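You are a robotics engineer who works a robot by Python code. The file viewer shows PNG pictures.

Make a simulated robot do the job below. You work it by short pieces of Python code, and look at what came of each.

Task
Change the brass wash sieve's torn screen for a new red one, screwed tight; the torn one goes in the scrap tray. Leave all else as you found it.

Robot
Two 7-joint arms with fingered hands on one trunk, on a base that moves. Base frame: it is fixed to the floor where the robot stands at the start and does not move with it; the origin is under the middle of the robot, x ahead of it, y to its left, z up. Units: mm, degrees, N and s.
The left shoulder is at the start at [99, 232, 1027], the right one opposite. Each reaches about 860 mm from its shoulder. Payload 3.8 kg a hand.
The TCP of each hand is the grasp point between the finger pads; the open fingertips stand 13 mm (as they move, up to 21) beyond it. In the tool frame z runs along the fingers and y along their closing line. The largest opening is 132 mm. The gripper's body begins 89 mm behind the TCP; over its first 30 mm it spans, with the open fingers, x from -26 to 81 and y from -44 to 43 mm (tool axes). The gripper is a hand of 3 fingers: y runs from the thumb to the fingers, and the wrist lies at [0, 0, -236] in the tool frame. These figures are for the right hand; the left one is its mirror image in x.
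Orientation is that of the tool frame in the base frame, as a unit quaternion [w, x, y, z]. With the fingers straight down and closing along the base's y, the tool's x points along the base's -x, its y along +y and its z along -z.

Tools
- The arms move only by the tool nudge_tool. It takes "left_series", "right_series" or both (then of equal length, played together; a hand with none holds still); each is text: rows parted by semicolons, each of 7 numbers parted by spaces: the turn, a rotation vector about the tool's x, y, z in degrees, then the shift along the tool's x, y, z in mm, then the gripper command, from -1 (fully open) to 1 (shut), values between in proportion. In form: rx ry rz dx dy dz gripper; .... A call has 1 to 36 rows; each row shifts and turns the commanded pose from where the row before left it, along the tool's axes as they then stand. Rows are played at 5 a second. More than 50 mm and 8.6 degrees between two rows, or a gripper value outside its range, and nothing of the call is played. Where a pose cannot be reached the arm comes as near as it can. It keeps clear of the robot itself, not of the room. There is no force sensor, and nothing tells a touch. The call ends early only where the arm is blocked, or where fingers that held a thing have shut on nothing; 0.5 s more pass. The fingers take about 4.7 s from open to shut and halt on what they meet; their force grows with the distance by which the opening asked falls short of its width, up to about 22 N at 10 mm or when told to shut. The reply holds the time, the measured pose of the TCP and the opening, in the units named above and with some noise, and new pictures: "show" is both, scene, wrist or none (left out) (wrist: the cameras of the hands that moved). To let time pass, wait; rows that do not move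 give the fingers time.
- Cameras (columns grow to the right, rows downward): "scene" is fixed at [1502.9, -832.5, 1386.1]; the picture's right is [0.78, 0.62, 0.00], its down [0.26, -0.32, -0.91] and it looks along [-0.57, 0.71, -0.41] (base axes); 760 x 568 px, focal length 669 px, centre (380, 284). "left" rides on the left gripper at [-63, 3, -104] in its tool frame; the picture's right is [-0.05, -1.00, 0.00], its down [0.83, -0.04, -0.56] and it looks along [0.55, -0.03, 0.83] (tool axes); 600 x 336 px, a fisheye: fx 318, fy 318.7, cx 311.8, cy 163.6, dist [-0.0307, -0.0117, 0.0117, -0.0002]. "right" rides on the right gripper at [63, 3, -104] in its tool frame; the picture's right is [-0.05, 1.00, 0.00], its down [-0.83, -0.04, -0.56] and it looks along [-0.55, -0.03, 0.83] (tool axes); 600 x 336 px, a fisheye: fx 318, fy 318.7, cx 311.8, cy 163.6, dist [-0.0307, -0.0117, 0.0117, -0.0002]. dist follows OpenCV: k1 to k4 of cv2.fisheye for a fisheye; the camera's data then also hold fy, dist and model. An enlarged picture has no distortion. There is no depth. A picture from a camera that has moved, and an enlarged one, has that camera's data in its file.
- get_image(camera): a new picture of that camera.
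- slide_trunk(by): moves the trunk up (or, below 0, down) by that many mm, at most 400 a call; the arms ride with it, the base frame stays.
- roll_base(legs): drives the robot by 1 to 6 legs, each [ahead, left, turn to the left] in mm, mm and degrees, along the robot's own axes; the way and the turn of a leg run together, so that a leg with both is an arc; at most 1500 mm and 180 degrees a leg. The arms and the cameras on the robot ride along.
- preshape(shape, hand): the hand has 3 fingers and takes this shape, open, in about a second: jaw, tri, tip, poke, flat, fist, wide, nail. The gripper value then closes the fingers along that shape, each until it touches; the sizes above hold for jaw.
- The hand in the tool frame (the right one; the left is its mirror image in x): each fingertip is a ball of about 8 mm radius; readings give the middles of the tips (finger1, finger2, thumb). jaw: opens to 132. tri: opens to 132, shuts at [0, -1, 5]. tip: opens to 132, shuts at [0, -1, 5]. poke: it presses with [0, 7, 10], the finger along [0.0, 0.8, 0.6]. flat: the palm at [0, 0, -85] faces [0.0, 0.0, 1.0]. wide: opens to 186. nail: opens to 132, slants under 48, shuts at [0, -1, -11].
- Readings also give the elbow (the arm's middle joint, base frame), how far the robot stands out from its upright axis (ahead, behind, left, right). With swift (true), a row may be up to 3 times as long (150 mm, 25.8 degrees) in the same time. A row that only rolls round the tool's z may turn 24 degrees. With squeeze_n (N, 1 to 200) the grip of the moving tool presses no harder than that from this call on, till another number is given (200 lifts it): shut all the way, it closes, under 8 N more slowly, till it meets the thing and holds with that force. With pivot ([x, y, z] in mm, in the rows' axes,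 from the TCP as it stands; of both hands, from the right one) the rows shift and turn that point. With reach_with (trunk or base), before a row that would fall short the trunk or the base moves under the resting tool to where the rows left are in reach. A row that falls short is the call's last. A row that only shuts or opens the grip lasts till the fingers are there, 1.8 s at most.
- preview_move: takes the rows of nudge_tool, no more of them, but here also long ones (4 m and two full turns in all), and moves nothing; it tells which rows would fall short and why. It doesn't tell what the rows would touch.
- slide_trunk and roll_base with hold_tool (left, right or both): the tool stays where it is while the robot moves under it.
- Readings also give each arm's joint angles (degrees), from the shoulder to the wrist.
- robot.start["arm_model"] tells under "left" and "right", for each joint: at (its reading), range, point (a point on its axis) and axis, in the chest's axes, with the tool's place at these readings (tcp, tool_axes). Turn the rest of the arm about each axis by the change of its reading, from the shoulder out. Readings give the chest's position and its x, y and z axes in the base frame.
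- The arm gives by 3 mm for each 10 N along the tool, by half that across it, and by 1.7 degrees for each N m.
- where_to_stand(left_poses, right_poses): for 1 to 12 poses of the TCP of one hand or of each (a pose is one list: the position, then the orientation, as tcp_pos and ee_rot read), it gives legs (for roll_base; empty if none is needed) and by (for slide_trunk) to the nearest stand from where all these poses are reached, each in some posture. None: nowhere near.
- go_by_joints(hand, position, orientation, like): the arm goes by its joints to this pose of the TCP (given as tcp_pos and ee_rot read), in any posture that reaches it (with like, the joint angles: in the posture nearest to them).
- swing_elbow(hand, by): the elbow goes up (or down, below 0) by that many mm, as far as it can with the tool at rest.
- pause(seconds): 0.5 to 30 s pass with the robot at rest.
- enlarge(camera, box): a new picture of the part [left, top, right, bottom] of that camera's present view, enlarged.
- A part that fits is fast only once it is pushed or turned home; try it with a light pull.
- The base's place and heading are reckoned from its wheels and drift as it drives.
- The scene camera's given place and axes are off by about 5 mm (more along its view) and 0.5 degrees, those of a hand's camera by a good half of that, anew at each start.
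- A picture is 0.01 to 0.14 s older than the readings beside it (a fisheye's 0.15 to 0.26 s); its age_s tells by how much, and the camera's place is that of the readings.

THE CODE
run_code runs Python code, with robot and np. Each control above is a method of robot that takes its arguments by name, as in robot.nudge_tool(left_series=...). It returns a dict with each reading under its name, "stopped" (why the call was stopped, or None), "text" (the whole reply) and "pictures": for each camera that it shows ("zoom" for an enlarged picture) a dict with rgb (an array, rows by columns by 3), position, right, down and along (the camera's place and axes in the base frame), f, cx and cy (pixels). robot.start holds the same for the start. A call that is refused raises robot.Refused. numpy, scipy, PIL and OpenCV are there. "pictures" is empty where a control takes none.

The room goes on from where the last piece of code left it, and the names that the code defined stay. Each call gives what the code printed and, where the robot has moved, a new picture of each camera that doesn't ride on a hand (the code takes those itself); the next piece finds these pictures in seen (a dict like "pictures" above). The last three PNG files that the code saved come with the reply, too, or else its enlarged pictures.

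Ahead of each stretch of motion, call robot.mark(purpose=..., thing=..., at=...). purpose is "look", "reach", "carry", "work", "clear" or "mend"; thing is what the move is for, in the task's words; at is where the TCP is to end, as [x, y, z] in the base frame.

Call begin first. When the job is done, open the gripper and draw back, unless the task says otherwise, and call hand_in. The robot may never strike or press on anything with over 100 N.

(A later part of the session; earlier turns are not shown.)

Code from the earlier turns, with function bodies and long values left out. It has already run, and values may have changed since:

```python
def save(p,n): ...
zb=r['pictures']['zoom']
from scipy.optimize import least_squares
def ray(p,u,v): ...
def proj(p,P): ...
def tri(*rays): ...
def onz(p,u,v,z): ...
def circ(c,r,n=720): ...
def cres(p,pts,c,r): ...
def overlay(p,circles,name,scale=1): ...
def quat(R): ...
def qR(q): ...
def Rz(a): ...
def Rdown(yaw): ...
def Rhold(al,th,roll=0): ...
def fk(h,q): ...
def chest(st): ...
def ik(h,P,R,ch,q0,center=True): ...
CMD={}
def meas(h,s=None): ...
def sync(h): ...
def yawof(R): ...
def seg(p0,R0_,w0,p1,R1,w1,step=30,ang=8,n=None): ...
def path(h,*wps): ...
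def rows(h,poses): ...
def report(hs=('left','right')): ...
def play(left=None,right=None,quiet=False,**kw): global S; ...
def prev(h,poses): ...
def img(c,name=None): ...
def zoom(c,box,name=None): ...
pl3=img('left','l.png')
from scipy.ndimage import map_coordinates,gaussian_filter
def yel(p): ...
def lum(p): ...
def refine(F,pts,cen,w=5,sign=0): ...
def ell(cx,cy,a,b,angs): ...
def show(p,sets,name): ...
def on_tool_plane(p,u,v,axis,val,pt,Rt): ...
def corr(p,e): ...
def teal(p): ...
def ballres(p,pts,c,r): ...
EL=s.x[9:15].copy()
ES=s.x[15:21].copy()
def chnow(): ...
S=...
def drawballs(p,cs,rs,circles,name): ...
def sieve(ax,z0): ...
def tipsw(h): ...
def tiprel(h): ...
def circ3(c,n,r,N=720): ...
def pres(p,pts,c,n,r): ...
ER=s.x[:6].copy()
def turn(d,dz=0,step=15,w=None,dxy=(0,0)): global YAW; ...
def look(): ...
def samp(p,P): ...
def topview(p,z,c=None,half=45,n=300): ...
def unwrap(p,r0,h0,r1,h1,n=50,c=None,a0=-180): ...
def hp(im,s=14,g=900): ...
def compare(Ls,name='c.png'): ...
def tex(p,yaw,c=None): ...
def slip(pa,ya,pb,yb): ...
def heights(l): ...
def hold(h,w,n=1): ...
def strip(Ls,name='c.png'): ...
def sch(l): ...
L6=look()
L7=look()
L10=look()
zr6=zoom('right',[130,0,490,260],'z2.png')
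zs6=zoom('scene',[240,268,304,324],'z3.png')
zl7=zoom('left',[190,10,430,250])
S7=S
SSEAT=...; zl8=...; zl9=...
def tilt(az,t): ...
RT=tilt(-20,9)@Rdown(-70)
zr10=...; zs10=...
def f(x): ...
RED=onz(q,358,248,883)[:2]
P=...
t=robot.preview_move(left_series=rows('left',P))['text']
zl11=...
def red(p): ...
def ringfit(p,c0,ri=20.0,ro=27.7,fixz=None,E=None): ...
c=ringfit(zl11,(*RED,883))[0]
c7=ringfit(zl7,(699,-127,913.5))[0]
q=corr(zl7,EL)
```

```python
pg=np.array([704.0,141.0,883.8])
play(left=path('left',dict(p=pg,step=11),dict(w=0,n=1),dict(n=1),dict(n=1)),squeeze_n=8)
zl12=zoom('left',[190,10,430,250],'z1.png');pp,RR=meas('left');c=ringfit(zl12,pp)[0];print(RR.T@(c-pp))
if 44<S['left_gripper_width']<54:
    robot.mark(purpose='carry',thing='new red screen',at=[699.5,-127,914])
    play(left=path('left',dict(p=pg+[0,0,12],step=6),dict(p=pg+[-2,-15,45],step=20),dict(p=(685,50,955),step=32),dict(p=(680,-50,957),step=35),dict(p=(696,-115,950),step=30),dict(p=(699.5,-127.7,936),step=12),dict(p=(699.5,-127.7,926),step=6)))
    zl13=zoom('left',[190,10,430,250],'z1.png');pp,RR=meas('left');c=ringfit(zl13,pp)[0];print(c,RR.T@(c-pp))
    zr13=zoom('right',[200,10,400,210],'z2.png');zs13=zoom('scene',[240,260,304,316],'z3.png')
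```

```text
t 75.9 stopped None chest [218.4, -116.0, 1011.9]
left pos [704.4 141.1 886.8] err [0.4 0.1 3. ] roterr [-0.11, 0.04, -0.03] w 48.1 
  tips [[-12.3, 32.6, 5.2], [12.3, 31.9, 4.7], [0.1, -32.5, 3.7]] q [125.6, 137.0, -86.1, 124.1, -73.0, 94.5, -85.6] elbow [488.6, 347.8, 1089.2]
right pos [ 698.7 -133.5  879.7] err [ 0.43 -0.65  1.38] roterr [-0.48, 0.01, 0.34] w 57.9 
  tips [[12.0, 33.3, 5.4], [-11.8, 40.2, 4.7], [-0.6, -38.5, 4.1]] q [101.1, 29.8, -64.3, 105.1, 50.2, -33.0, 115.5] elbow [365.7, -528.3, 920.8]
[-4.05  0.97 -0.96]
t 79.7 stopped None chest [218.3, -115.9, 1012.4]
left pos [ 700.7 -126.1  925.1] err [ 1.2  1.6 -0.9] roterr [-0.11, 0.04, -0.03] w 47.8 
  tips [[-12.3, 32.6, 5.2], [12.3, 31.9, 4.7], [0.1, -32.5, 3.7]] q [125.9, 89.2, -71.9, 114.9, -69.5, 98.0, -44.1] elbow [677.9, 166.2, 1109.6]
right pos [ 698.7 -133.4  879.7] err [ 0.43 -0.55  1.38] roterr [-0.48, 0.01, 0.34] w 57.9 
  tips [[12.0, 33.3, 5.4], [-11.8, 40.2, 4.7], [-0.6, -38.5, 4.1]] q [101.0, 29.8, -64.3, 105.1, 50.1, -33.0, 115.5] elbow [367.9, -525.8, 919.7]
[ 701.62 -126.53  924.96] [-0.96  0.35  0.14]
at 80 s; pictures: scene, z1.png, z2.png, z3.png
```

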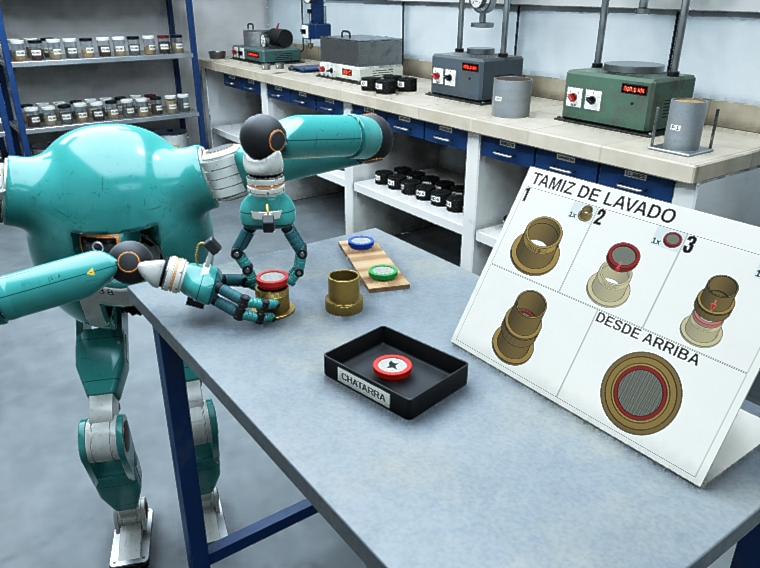

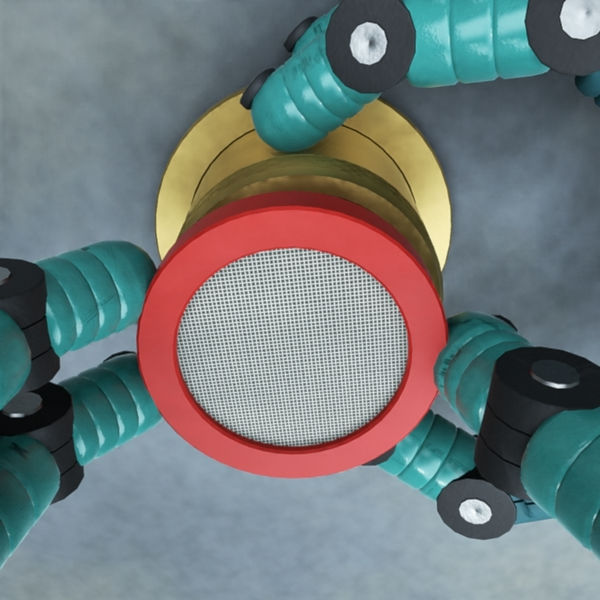

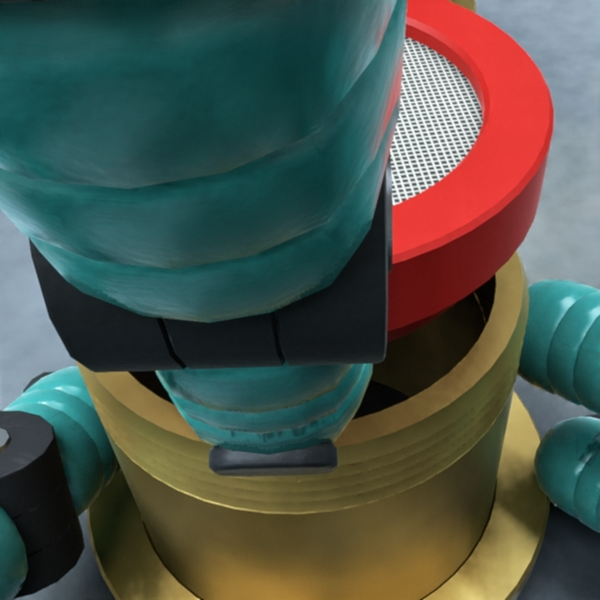

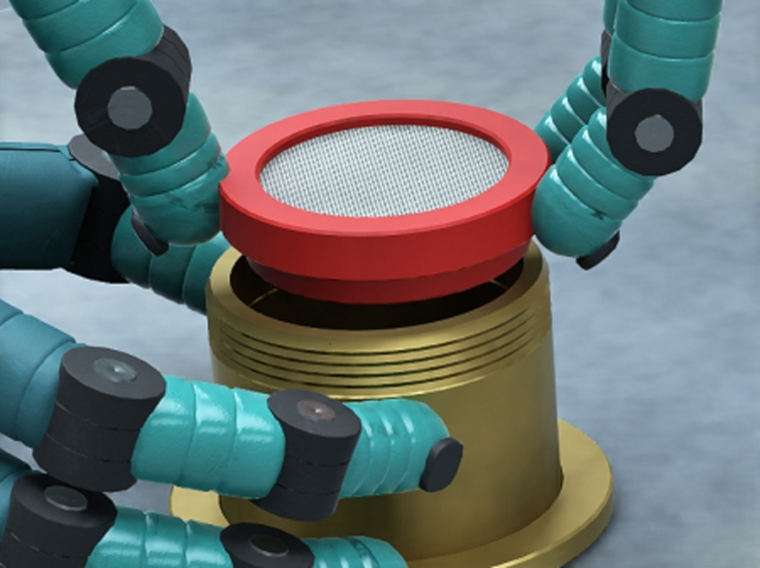

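```python
def samepose(p,ref):
    q=dict(p)
    for k in ('position','right','down','along'): q[k]=ref[k]
    return q
qb=corr(zr10,ER)
bore=refine(lum(zr10),ell(296,195,206,140,range(0,360,20)),(296,195),10,1)
s=least_squares(lambda x:list(np.array(cres(qb,bore,x[:3],x[3])))+cres(corr(zs13,ES),[(230,281),(524,260),(380,329),(300,322),(470,309)],x[:3]+[x[4],x[5],x[6]],x[3])+list(x[4:7]*.1),[699,-127,905,25,0,0,0],loss='soft_l1',f_scale=.2)
print(s.x,s.fun);B=s.x.copy()
qn=corr(samepose(zr13,zr10),ER)
s=least_squares(lambda x:cres(qn,[(553,115),(535,60),(500,22),(465,2),(400,258),(480,224),(530,178)],x[:3],27.7)+cres(corr(zs13,ES),[(220,182),(550,158),(385,100),(385,236),(290,226),(490,213),(290,117),(480,108)],x[:3]+B[4:7],27.7),[700,-127,924])
print(s.x,s.fun,'offset',s.x-B[:3])
qo=corr(samepose(zr6,zr10),ER)
s=least_squares(lambda x:cres(qo,[(161,250),(396,238),(280,174),(280,326),(200,306),(360,299)],x[:3],27.7)+cres(corr(zs6,ES),[(212,155),(546,132),(380,74),(380,209)],x[:3]+B[4:7],27.7),[700,-127,914])
print(s.x,s.fun,'old offset',s.x-B[:3])
```

```text
[ 700.53 -128.84  906.61   24.79    0.65    0.31   -0.82] [ 0.01  0.06  0.04  0.01 -0.    0.02 -0.04 -0.02 -0.05  0.    0.07  0.03  0.03 -0.01  0.   -0.03 -0.05 -0.01  0.03 -0.03  0.57 -0.35 -0.05  0.07  0.03 -0.08]
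[ 705.12 -128.21  926.65] [-1.38 -0.79  0.64  1.57 -0.79 -0.92 -1.32  1.   -1.22  0.19  1.68  0.94 -0.2   0.63 -0.84] offset [ 4.59  0.63 20.04]
[ 701.17 -128.09  915.1 ] [ 0.76 -0.1   0.7   0.64 -0.4   0.04  0.5   0.2   0.12  0.66] old offset [0.65 0.75 8.48]
at 80 s; pictures: none, as the robot has not moved
```

```python
zr14=zoom('right',[215,0,425,210]);zs14=zoom('scene',[240,260,304,316]);zl14=zoom('left',[190,10,430,250])
S=robot.get_image(camera='scene');report()
cc=B[:3]+[2.2,1,18.5]
overlay(corr(samepose(zr14,zr10),ER),[(cc,27.9),(cc-[0,0,8],27.9),(B[:3],24.8)],'z1.png')
overlay(corr(zs14,ES),[(cc+B[4:7],27.9),(B[:3]+B[4:7],24.8)],'z2.png')
overlay(corr(zs10,ES),[(B[:3]+B[4:7],24.8)],'z3.png')
```

```text
Traceback (most recent call last):
  File "code41", line 3, in <module>
    S=robot.get_image(camera='scene');report()
                                      ~~~~~~^^
  File "code10", line 28, in report
    print('t',S['time'],'stopped',S['stopped'],'chest',S['chest position'])
              ~^^^^^^^^
KeyError: 'time'
at 80 s; pictures: 156_zoom.png, 157_zoom.png, 158_zoom.png
```

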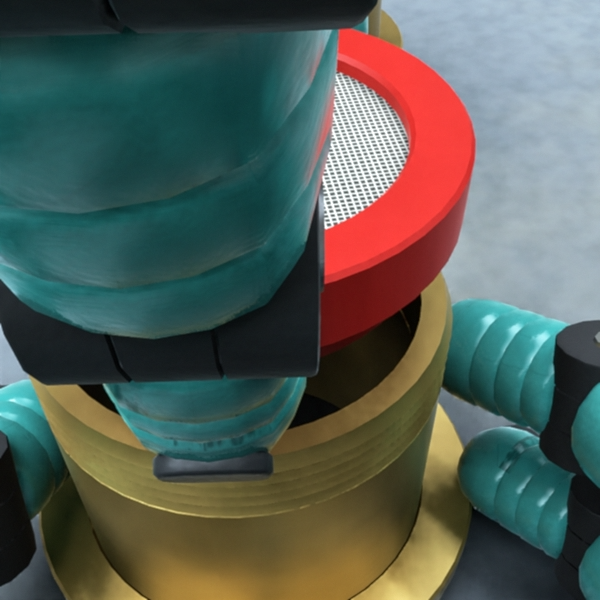

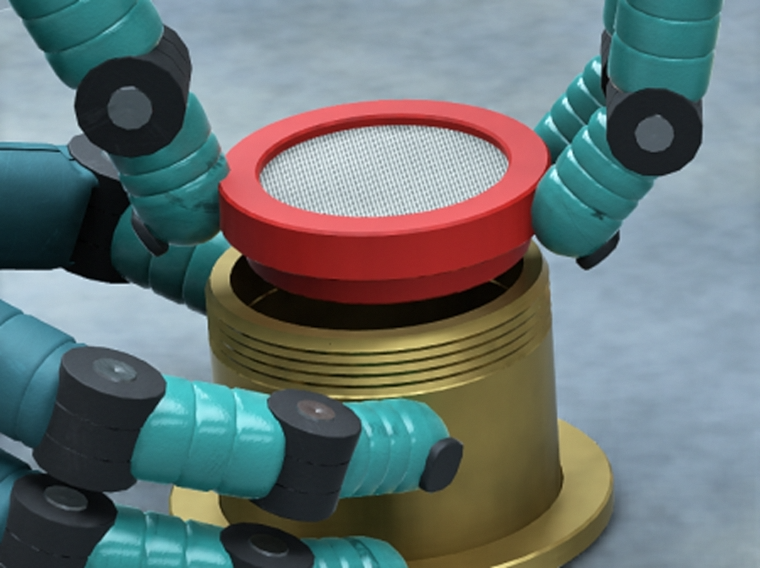

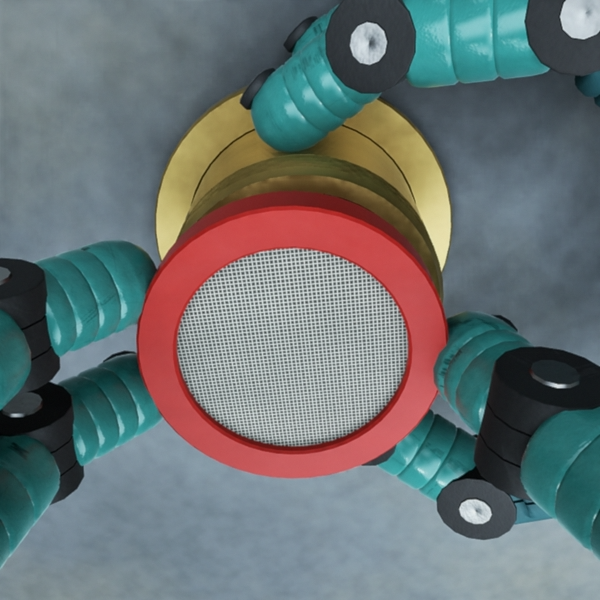

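```python
S=robot.pause(seconds=0.5);report()
zr14=zoom('right',[215,0,425,210]);zs14=zoom('scene',[240,260,304,316]);zl14=zoom('left',[190,10,430,250])
cc=B[:3]+[2.2,1,18.5]
overlay(corr(samepose(zr14,zr10),ER),[(cc,27.9),(cc-[0,0,8],27.9),(B[:3],24.8)],'z1.png')
overlay(corr(zs14,ES),[(cc+B[4:7],27.9),(B[:3]+B[4:7],24.8)],'z2.png')
overlay(corr(zs10,ES),[(B[:3]+B[4:7],24.8)],'z3.png')
```

```text
t 80.2 stopped None chest [218.3, -115.9, 1012.4]
left pos [ 700.6 -126.2  925.3] err [ 1.1  1.5 -0.7] roterr [-0.11, 0.04, -0.03] w 47.8 
  tips [[-12.3, 32.6, 5.2], [12.3, 31.9, 4.7], [0.1, -32.5, 3.7]] q [125.9, 89.2, -71.9, 114.9, -69.5, 98.0, -44.1] elbow [677.9, 166.2, 1109.6]
right pos [ 698.7 -133.5  879.7] err [ 0.43 -0.65  1.38] roterr [-0.48, 0.01, 0.34] w 57.9 
  tips [[12.0, 33.3, 5.4], [-11.8, 40.2, 4.7], [-0.6, -38.5, 4.1]] q [101.0, 29.8, -64.3, 105.1, 50.1, -33.0, 115.5] elbow [367.9, -525.8, 919.7]
at 80 s; pictures: scene, z1.png, z2.png, z3.png
```

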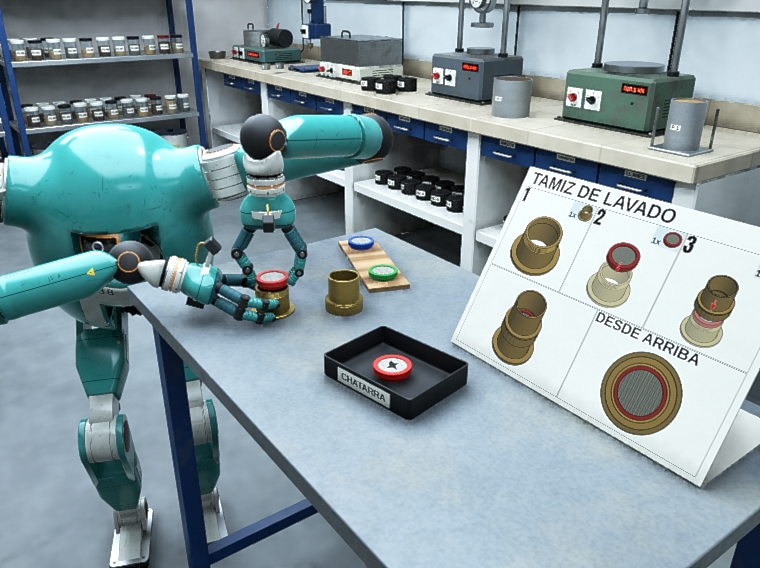

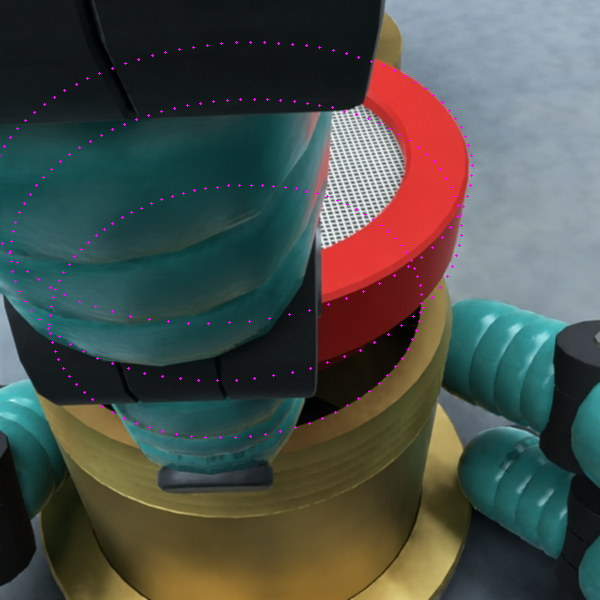

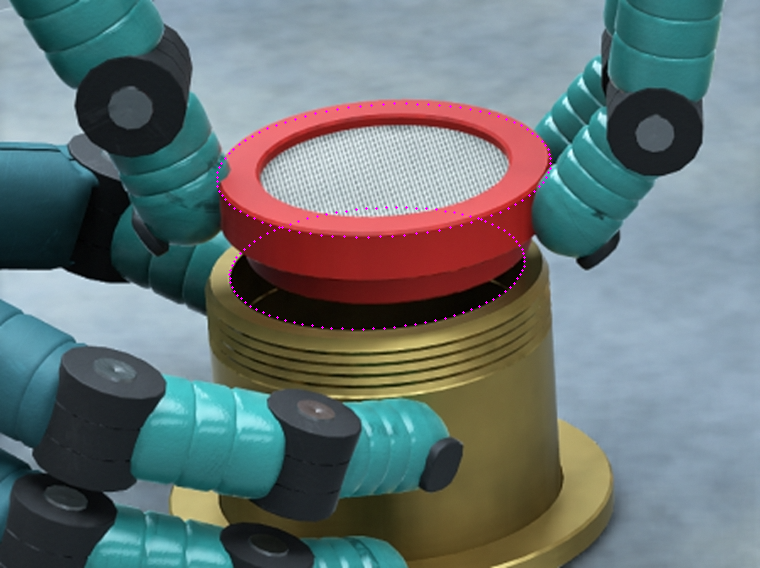

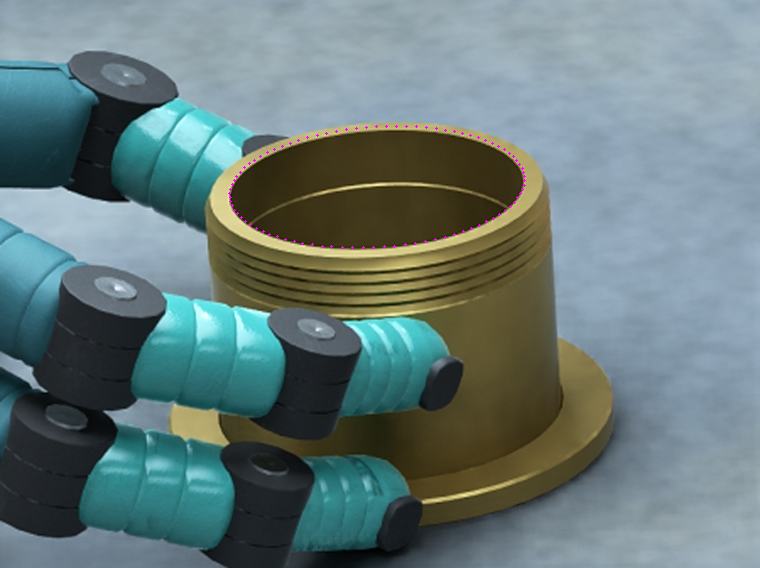

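```python
def ringnow(c0,name=True):
    zr_=zoom('right',[215,0,425,210]);zs_=zoom('scene',[240,260,304,316])
    qr=corr(samepose(zr_,zr10),ER);qs=corr(zs_,ES);c=B[:3]+c0
    for w in (16,6):
        def arc(q,c,a0,a1): a=np.radians(np.linspace(a0,a1,12));return proj(q,np.c_[c[0]+27.6*np.cos(a),c[1]+27.6*np.sin(a),np.full(12,c[2])])
        a=refine(red(zr_),arc(qr,c,-50,0),proj(qr,c)[0],w,-1)
        b=refine(red(zs_),arc(qs,c+B[4:7],55,205),proj(qs,c+B[4:7])[0],w,-1)
        s=least_squares(lambda x:pres(qr,a,x,(0,0,1),27.6)+pres(qs,b,x+B[4:7],(0,0,1),27.6),c,loss='soft_l1');c=s.x
    overlay(qr,[(c,27.6)],'z1.png');overlay(qs,[(c+B[4:7],27.6)],'z2.png')
    print('ring offset',c-B[:3],'res',np.abs(s.fun).mean());return c-B[:3]
o=ringnow(np.array([2,1,18.5]))
play(left=path('left',dict(p=CMD['left'][0]+[-o[0]+.2,-o[1]+.2,-1.8],n=2),dict(n=1)))
o=ringnow(np.array([.5,.5,16.8]))
```

```text
ring offset [ 1.95  1.36 19.17] res 0.43814256736362095
t 80.9 stopped None chest [218.3, -115.9, 1012.4]
left pos [ 697.9 -128.4  923.3] err [ 0.15  0.46 -0.9 ] roterr [-0.11, 0.04, -0.03] w 47.8 
  tips [[-12.3, 32.6, 5.2], [12.3, 31.9, 4.7], [0.1, -32.5, 3.7]] q [125.8, 89.0, -71.8, 115.3, -69.6, 97.7, -43.6] elbow [676.0, 166.7, 1112.1]
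right pos [ 698.7 -133.4  879.7] err [ 0.43 -0.55  1.38] roterr [-0.48, 0.01, 0.34] w 57.9 
  tips [[12.0, 33.3, 5.4], [-11.8, 40.2, 4.7], [-0.6, -38.5, 4.1]] q [101.0, 29.8, -64.3, 105.1, 50.1, -33.0, 115.5] elbow [367.9, -525.8, 919.7]
ring offset [ 0.77 -0.94 18.42] res 0.5873000570280839
at 81 s; pictures: scene, z1.png, z2.png
```

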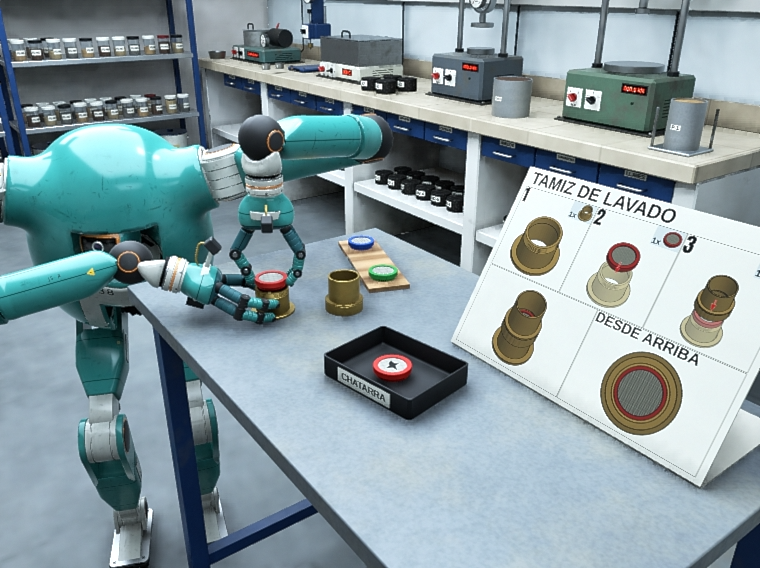

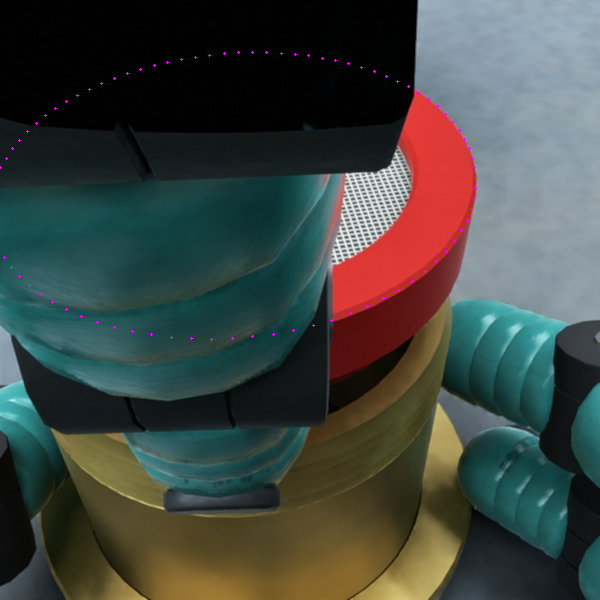

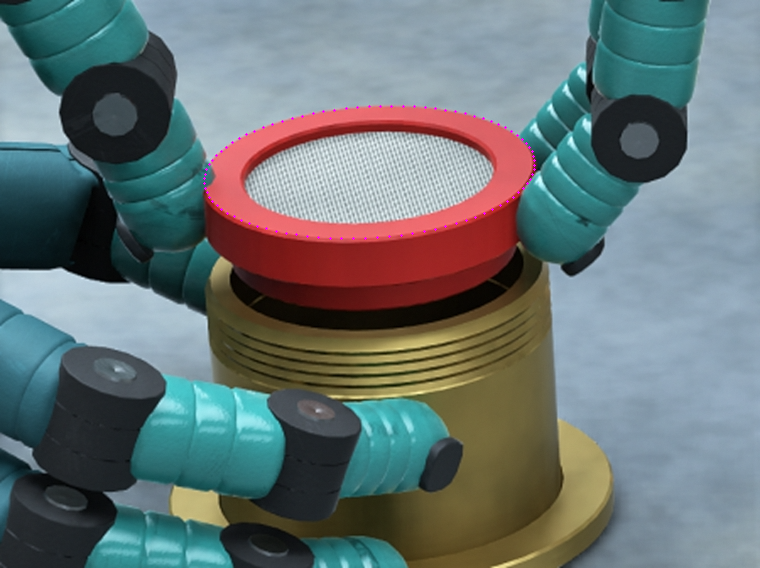

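```python
p0=CMD['left'][0]
play(left=path('left',dict(p=p0+[-.5,.7,-2.5],n=1),dict(p=p0+[-.5,.7,-10.5],n=4),dict(n=1)))
o=ringnow(np.array([0,0,8.8]))
```

```text
t 82.2 stopped None chest [218.4, -116.0, 1012.5]
left pos [ 698.5 -127.4  915.3] err [1.25 0.76 1.6 ] roterr [-0.15, -0.06, -0.03] w 47.8 
  tips [[-12.3, 32.6, 5.2], [12.3, 31.9, 4.7], [0.1, -32.5, 3.7]] q [124.7, 89.3, -72.0, 116.4, -70.4, 96.5, -43.3] elbow [678.7, 169.6, 1106.1]
right pos [ 698.7 -133.5  879.7] err [ 0.43 -0.65  1.38] roterr [-0.37, -0.01, 0.44] w 57.9 
  tips [[12.0, 33.3, 5.4], [-11.8, 40.2, 4.7], [-0.6, -38.5, 4.1]] q [101.0, 29.8, -64.4, 105.1, 50.1, -33.0, 115.5] elbow [367.9, -525.8, 919.7]
ring offset [ 0.24 -0.03  8.95] res 1.3160714201027224
at 82 s; pictures: scene, z1.png, z2.png
```

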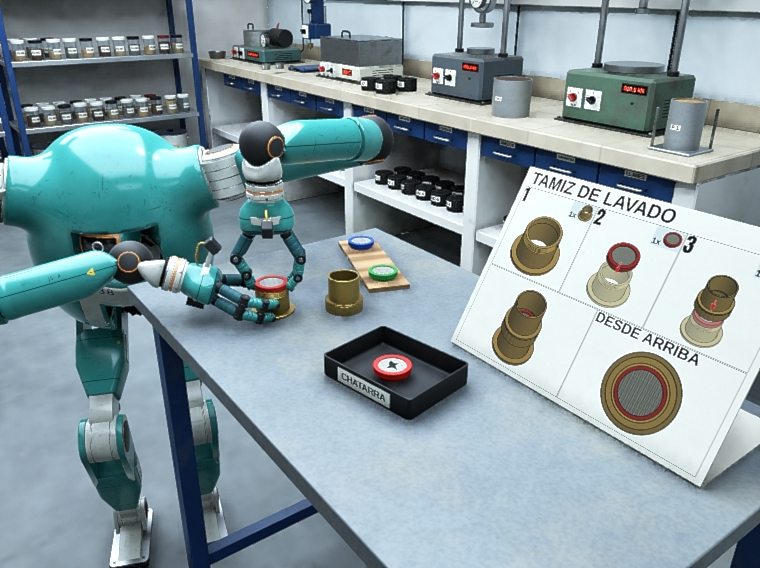

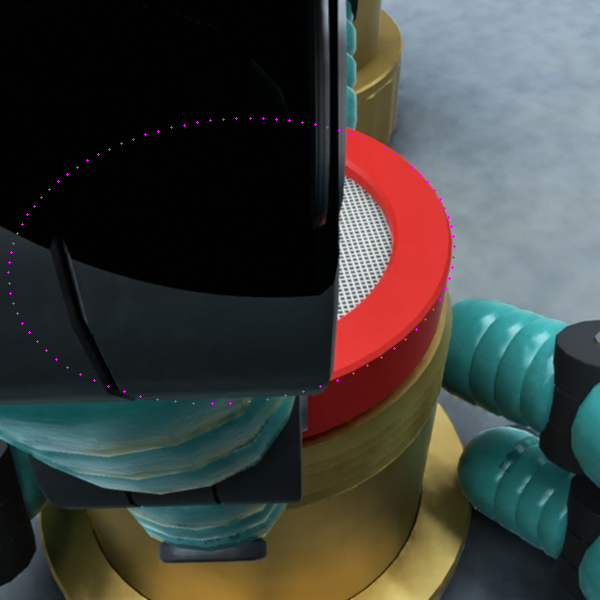

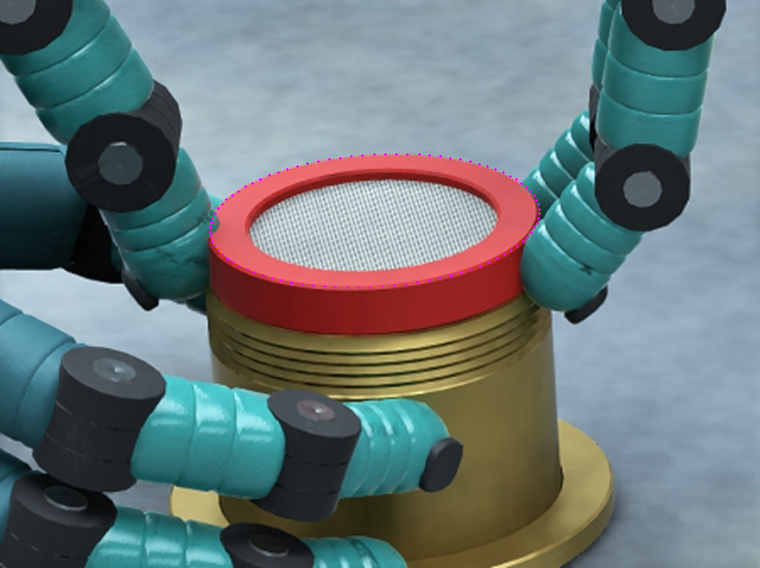

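```python
p0=CMD['left'][0]
robot.mark(purpose='clear',thing='new red screen',at=(p0+[0,0,30]).tolist())
play(left=path('left',dict(w=66,n=1),dict(p=p0+[1,1,30],step=15)),quiet=True)
robot.mark(purpose='reach',thing='top of the brass wash sieve',at=[789,-43,911])
play(left=path('left',dict(p=(740,-88,955),R=Rdown(5),ang=8.4),dict(p=(788.5,-43,945),R=Rdown(55),ang=8.4),dict(n=1)));YAW=55
zl15=zoom('left',[190,10,430,250])
def capfit(p,c0):
    q=corr(p,EL);c=np.array(c0,float)
    for w in (12,5,3):
        a=refine(lum(p),proj(q,circ(c,24.87,25)),proj(q,c)[0],w,1)
        s=least_squares(lambda x:cres(q,a,x,24.87),c,loss='soft_l1',f_scale=.1);c=s.x
    return c,np.abs(s.fun).mean()
c,e=capfit(zl15,(788.5,-43,920.3));pp,RR=meas('left');print(c,e,RR.T@(c-pp))
overlay(corr(zl15,EL),[(c,24.87),(c-[0,0,42.5],33.4)],'z1.png')
zr15=zoom('right',[130,0,490,260],'z2.png');zs15=zoom('scene',[240,268,304,324],'z3.png')
```

```text
t 87.1 stopped None chest [219.4, -116.6, 1011.3]
left pos [789.6 -40.5 944.7] err [ 1.1  2.5 -0.3] roterr [0.05, 0.15, 0.18] w 65.0 
  tips [[-11.8, 41.3, 4.6], [12.2, 39.8, 5.3], [-0.4, -41.9, 4.0]] q [128.6, 99.0, -78.1, 101.2, -71.7, 101.6, 32.5] elbow [652.4, 216.3, 1114.2]
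right pos [ 698.6 -133.5  879.7] err [ 0.33 -0.65  1.38] roterr [-0.37, -0.01, 0.44] w 57.9 
  tips [[12.0, 33.3, 5.4], [-11.8, 40.2, 4.7], [-0.6, -38.5, 4.1]] q [101.1, 29.8, -64.3, 105.1, 50.1, -33.0, 115.5] elbow [367.9, -525.8, 919.7]
[790.94 -40.59 921.01] 0.058174398967251476 [-0.71 -1.22 23.68]
at 87 s; pictures: scene, z1.png, z2.png, z3.png
```

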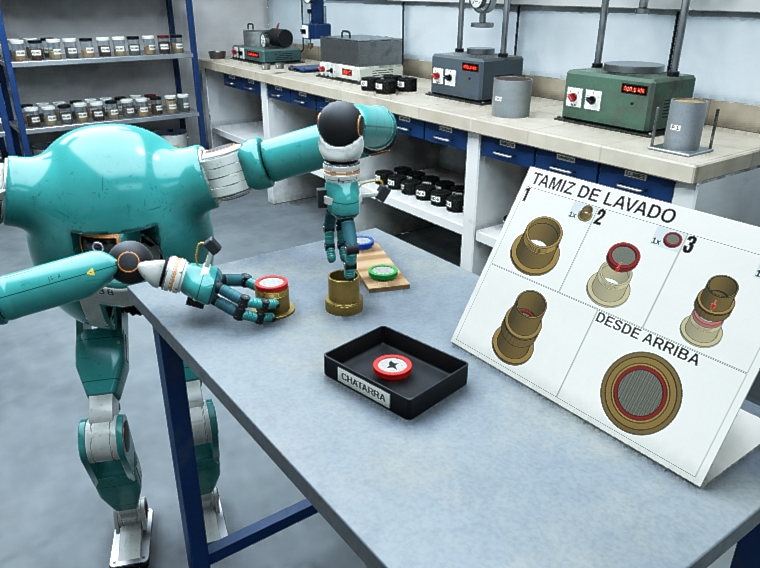

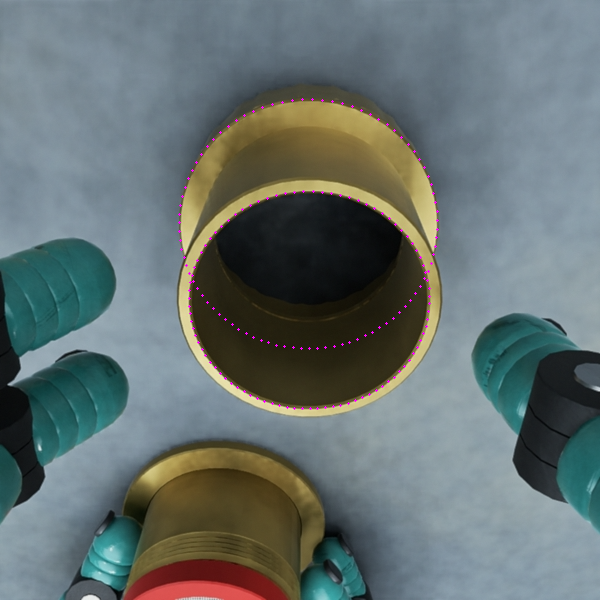

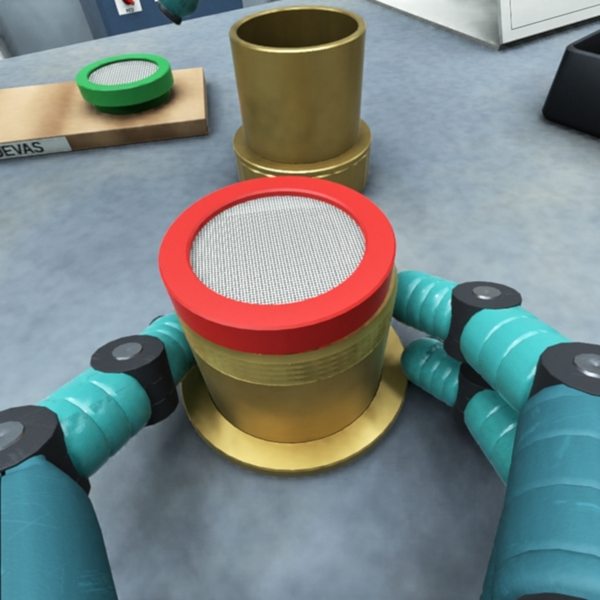

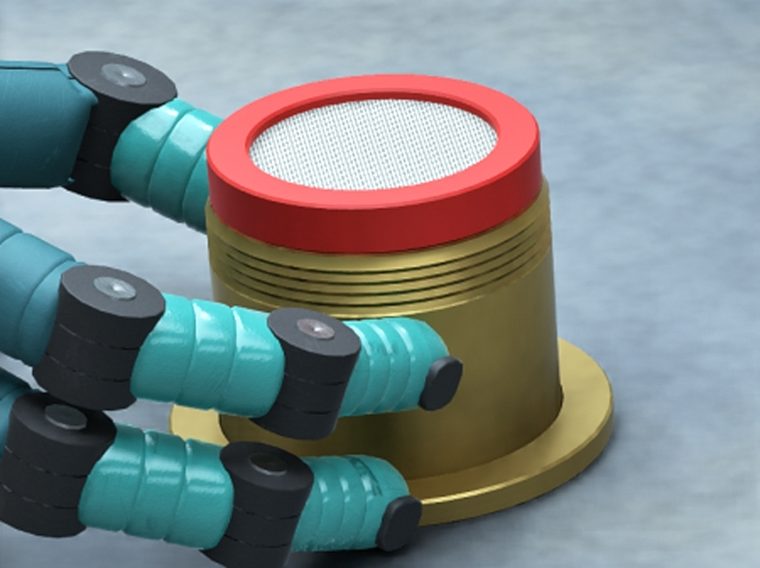

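```python
R=CMD['left'][1]
pg=CMD['left'][0]+R@[-0.5,-1.4,0];pg[2]=910.5
play(left=path('left',dict(p=pg,step=12),dict(w=0,n=1),dict(n=1),dict(n=1)),squeeze_n=200)
zl16=zoom('left',[190,10,430,250]);pp,RR=meas('left');c,e=capfit(zl16,pp+[0,0,9]);print(c,e,RR.T@(c-pp))
robot.mark(purpose='carry',thing='top of the brass wash sieve',at=[698.5,-127,955])
play(left=path('left',dict(p=pg+[0,0,20],step=10),dict(p=pg+[-10,-10,65],R=Rdown(85),ang=8.4),dict(p=(735,-94,985),R=Rdown(125),ang=8.4),dict(p=(697.6,-128,977),R=Rdown(160),ang=8.4),dict(p=(697.6,-128,972),n=1),dict(n=1)));YAW=160
zl17=zoom('left',[190,10,430,250],'z3.png');pp,RR=meas('left');c,e=capfit(zl17,pp+[0,0,9]);print(c,e,RR.T@(c-pp))
zr17=zoom('right',[130,0,490,260]);zs17=zoom('scene',[228,240,318,325])
ax=B[:3]
overlay(corr(samepose(zr17,zr10),ER),[((ax[0],ax[1],c[2]-62+.8),33.7),((ax[0],ax[1],c[2]-42.5+.8),33.4)],'z1.png')
ax=B[:3]+B[4:7]
overlay(corr(zs17,ES),[((ax[0],ax[1],c[2]-62),33.7),((ax[0],ax[1],c[2]-42.5),33.4),((ax[0],ax[1],c[2]),24.87)],'z2.png')
```

```text
t 89.8 stopped None chest [219.5, -116.6, 1011.3]
left pos [789.8 -42.2 909.4] err [-0.13  1.19 -1.1 ] roterr [0.05, 0.15, 0.03] w 46.8 
  tips [[-11.8, 29.3, 5.1], [12.2, 31.4, 5.4], [0.3, -33.2, 4.5]] q [124.5, 99.6, -79.3, 103.7, -73.2, 96.3, 32.5] elbow [652.7, 219.9, 1105.4]
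right pos [ 698.7 -133.5  879.7] err [ 0.43 -0.65  1.38] roterr [-0.37, -0.01, 0.44] w 57.9 
  tips [[12.0, 33.3, 5.4], [-11.8, 40.2, 4.7], [-0.6, -38.5, 4.1]] q [101.1, 29.8, -64.3, 105.1, 50.1, -33.0, 115.5] elbow [367.9, -525.8, 919.7]
[790.35 -42.47 921.96] 0.0987249677953254 [ -0.09  -0.57 -12.56]
t 93.5 stopped None chest [219.7, -116.6, 1011.0]
left pos [ 697.5 -127.1  972.4] err [-0.1  0.9  0.4] roterr [0.04, 0.23, -0.15] w 46.8 
  tips [[-11.8, 29.3, 5.1], [12.2, 31.4, 5.4], [0.3, -33.2, 4.5]] q [139.4, 88.5, -80.4, 110.8, -64.3, 101.2, 159.5] elbow [671.4, 159.1, 1139.4]
right pos [ 698.8 -133.4  879.7] err [ 0.53 -0.55  1.38] roterr [-0.34, -0.0, 0.59] w 57.9 
  tips [[12.0, 33.3, 5.4], [-11.8, 40.2, 4.7], [-0.6, -38.5, 4.1]] q [101.1, 29.8, -64.3, 105.1, 50.2, -33.0, 115.5] elbow [368.9, -526.3, 918.8]
[ 698.84 -126.44  983.62] 0.30992898675894137 [  0.99  -1.07 -11.23]
at 94 s; pictures: scene, z3.png, z1.png, z2.png
```

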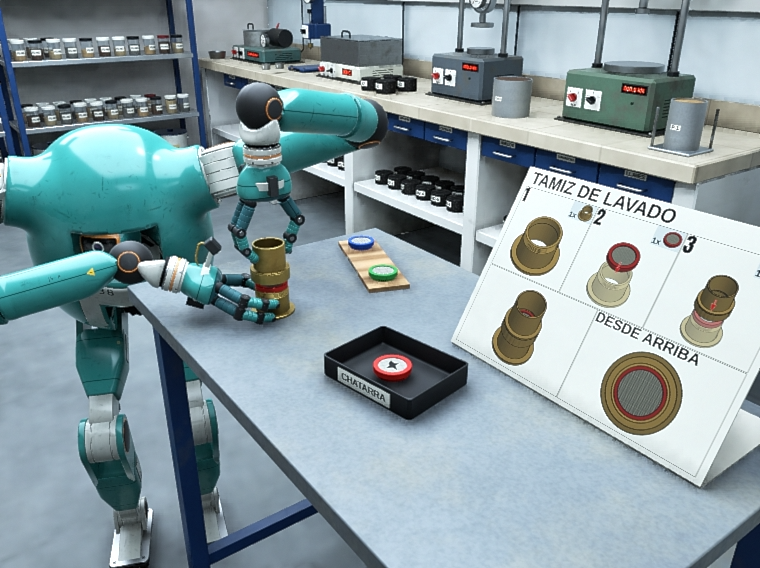

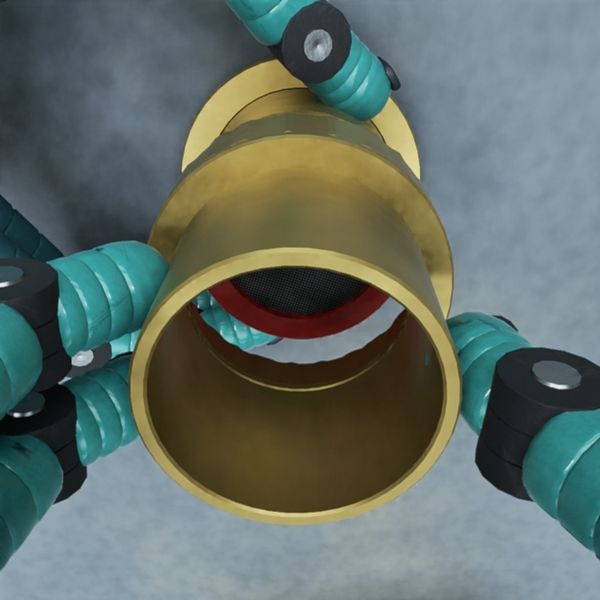

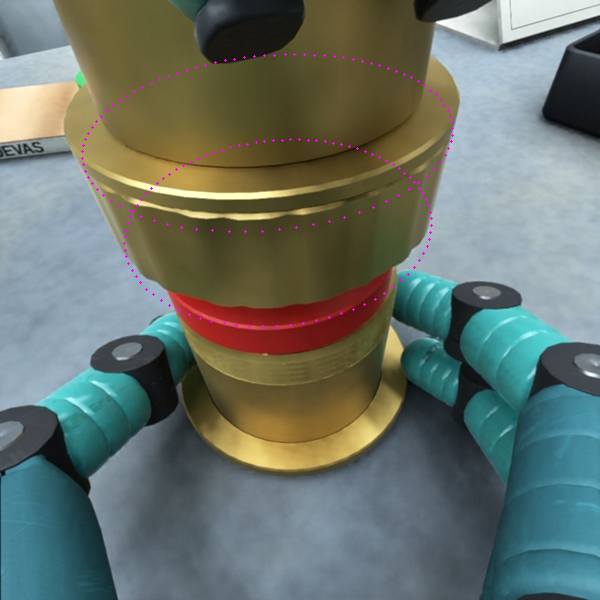

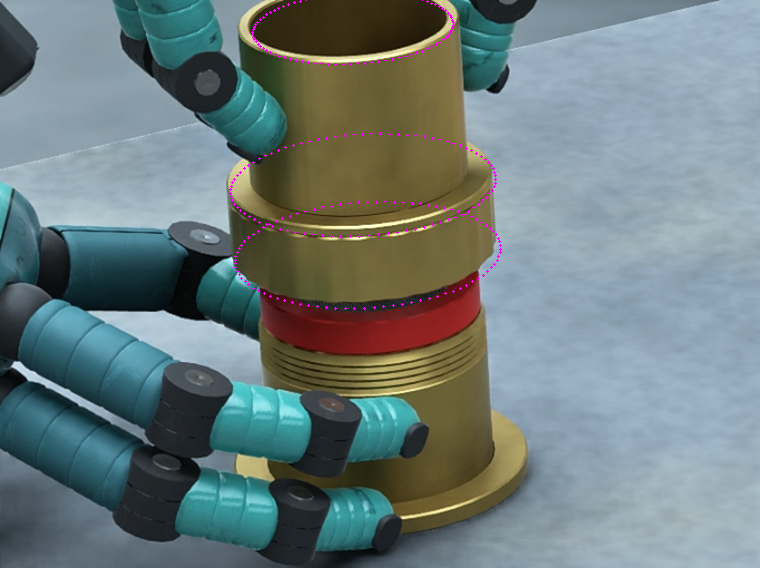

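```python
def arc(q,c,r,a0,a1,n=8):
    a=np.radians(np.linspace(a0,a1,n));return proj(q,np.c_[c[0]+r*np.cos(a),c[1]+r*np.sin(a),np.full(n,c[2])])
def collar(zr_,zs_,c0,draw=False):
    qr=corr(samepose(zr_,zr10),ER);qs=corr(zs_,ES);c=B[:3]+c0;r=33.3
    for w in (14,6,4):
        a=refine(yel(zr_),np.r_[arc(qr,c,r,-48,-25),arc(qr,c,r,115,138)],proj(qr,c)[0],w,-1)
        b=refine(yel(zs_),np.r_[arc(qs,c+B[4:7],r,42,70),arc(qs,c+B[4:7],r,205,225)],proj(qs,c+B[4:7])[0],w*.6,-1)
        s=least_squares(lambda x:pres(qr,a,x,(0,0,1),r)+pres(qs,b,x+B[4:7],(0,0,1),r),c,loss='soft_l1');c=s.x
    if draw:
        overlay(qr,[(c,r),(c-[0,0,19.3],33.7)],'z1.png');overlay(qs,[(c+B[4:7],r),(c+B[4:7]-[0,0,19.3],33.7),(c+B[4:7]+[0,0,42.8],24.87)],'z2.png')
    return c-B[:3],np.abs(s.fun).mean()
print(collar(L6[0],L6[1],[0,0,14]),collar(L7[0],L7[1],[0,0,15]),collar(L10[0],L10[1],[0,1,19]))
print(collar(zr17,zs17,[-1,0,38],True))
```

```text
(array([-0.22,  0.4 , 16.39]), np.float64(1.0640340294951065)) (array([-0.33, -0.05, 17.22]), np.float64(1.138907365986057)) (array([-0.64,  2.57, 20.44]), np.float64(1.079438656539582))
(array([ 0.53, -1.54, 38.6 ]), np.float64(1.28004728244956))
at 94 s; pictures: z1.png, z2.png
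```

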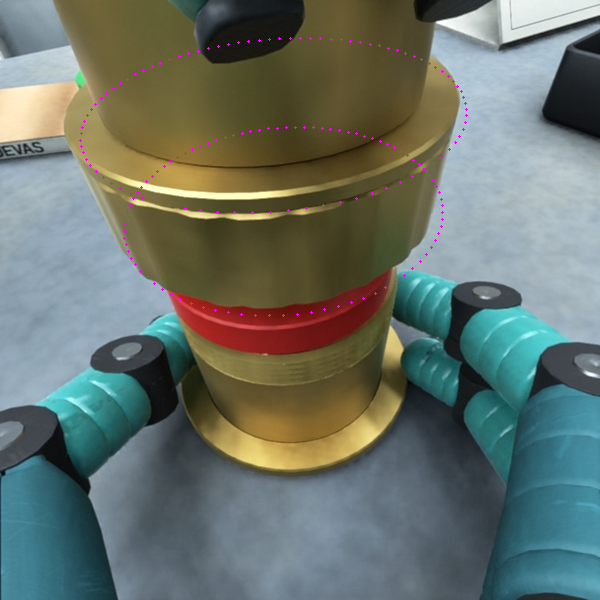

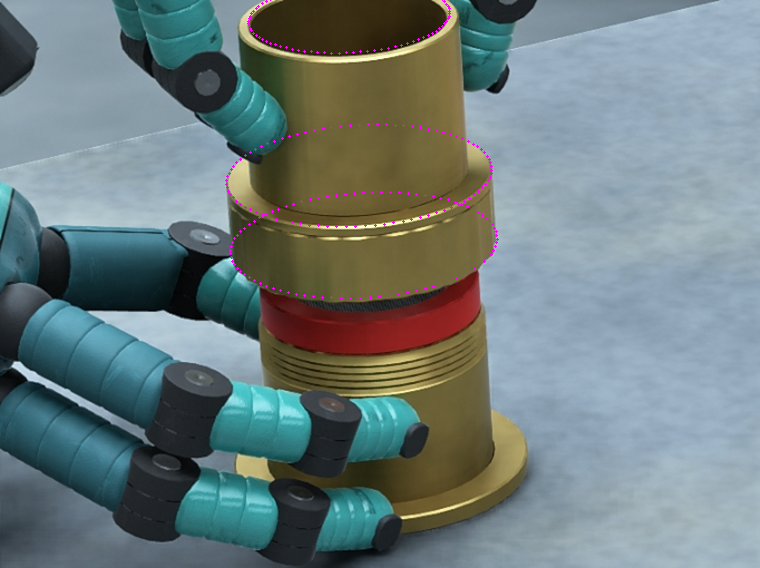

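```python
S=robot.pause(seconds=0.5);report(['left'])
zr17=zoom('right',[130,0,490,260]);zs17=zoom('scene',[228,240,318,325])
print(collar(zr17,zs17,[-1,0,38],True))
```

```text
t 94.0 stopped None chest [219.6, -116.6, 1011.0]
left pos [ 697.6 -127.1  972.6] err [0.  0.9 0.6] roterr [0.06, 0.34, -0.15] w 46.8 
  tips [[-11.8, 29.3, 5.1], [12.2, 31.4, 5.4], [0.3, -33.2, 4.5]] q [139.4, 88.5, -80.4, 110.8, -64.3, 101.2, 159.4] elbow [671.4, 159.1, 1139.4]
(array([-1.72,  0.8 , 37.36]), np.float64(0.7744415308996995))
at 94 s; pictures: scene, z1.png, z2.png
```

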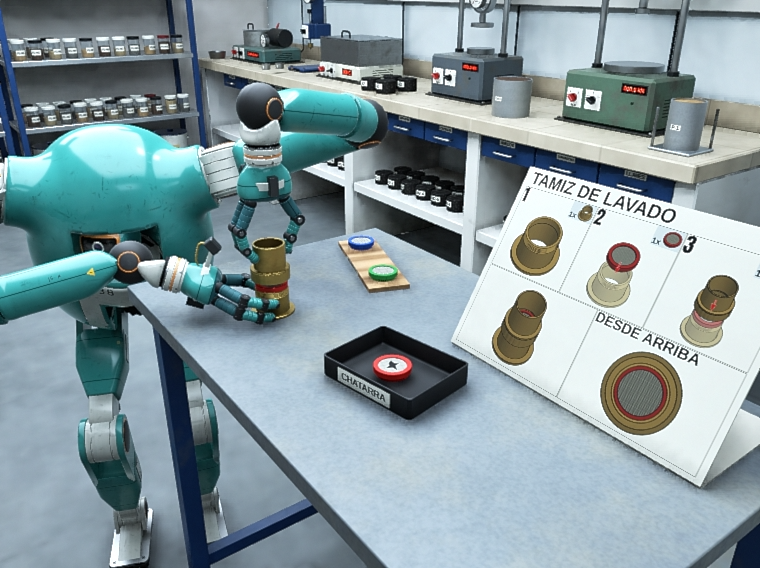

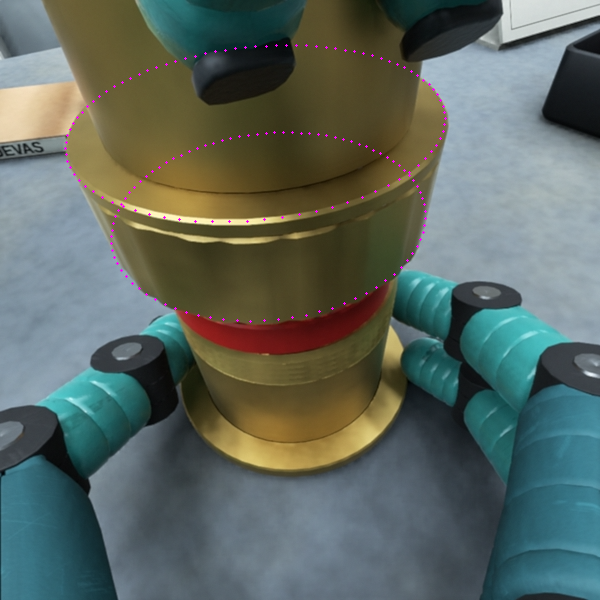

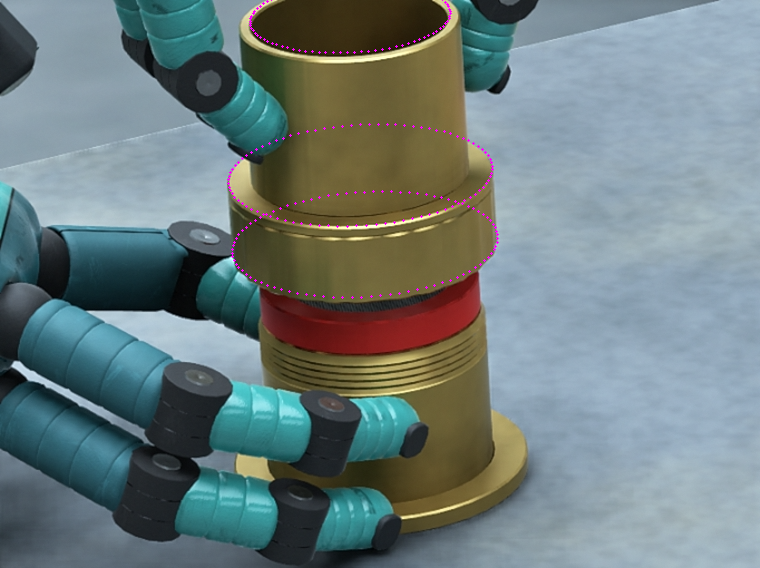

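```python
p0=CMD['left'][0]
play(left=path('left',dict(p=p0+[1.3,-.7,-6],n=1),dict(p=p0+[1.3,-.7,-15],n=3),dict(n=2)))
L12=look();o,e=collar(L12[0],L12[1],[0,0,22.4],True);print(o,e)
```

```text
t 95.3 stopped None chest [219.6, -116.6, 1011.0]
left pos [ 699.6 -128.5  957.4] err [0.7 0.2 0.4] roterr [0.06, 0.34, -0.28] w 46.8 
  tips [[-11.8, 29.3, 5.1], [12.2, 31.4, 5.4], [0.3, -33.2, 4.5]] q [137.5, 88.8, -80.9, 111.8, -65.6, 99.2, 159.2] elbow [673.4, 161.5, 1132.7]
right pos [ 698.7 -133.5  879.7] err [ 0.43 -0.65  1.38] roterr [-0.37, -0.01, 0.44] w 57.9 
  tips [[12.0, 33.3, 5.4], [-11.8, 40.2, 4.7], [-0.6, -38.5, 4.1]] q [101.1, 29.8, -64.3, 105.1, 50.2, -33.0, 115.5] elbow [368.9, -526.3, 918.8]
[ 0.22 -0.38 20.78] 1.0471392104137247
at 95 s; pictures: scene, z3.png, z1.png, z2.png
```

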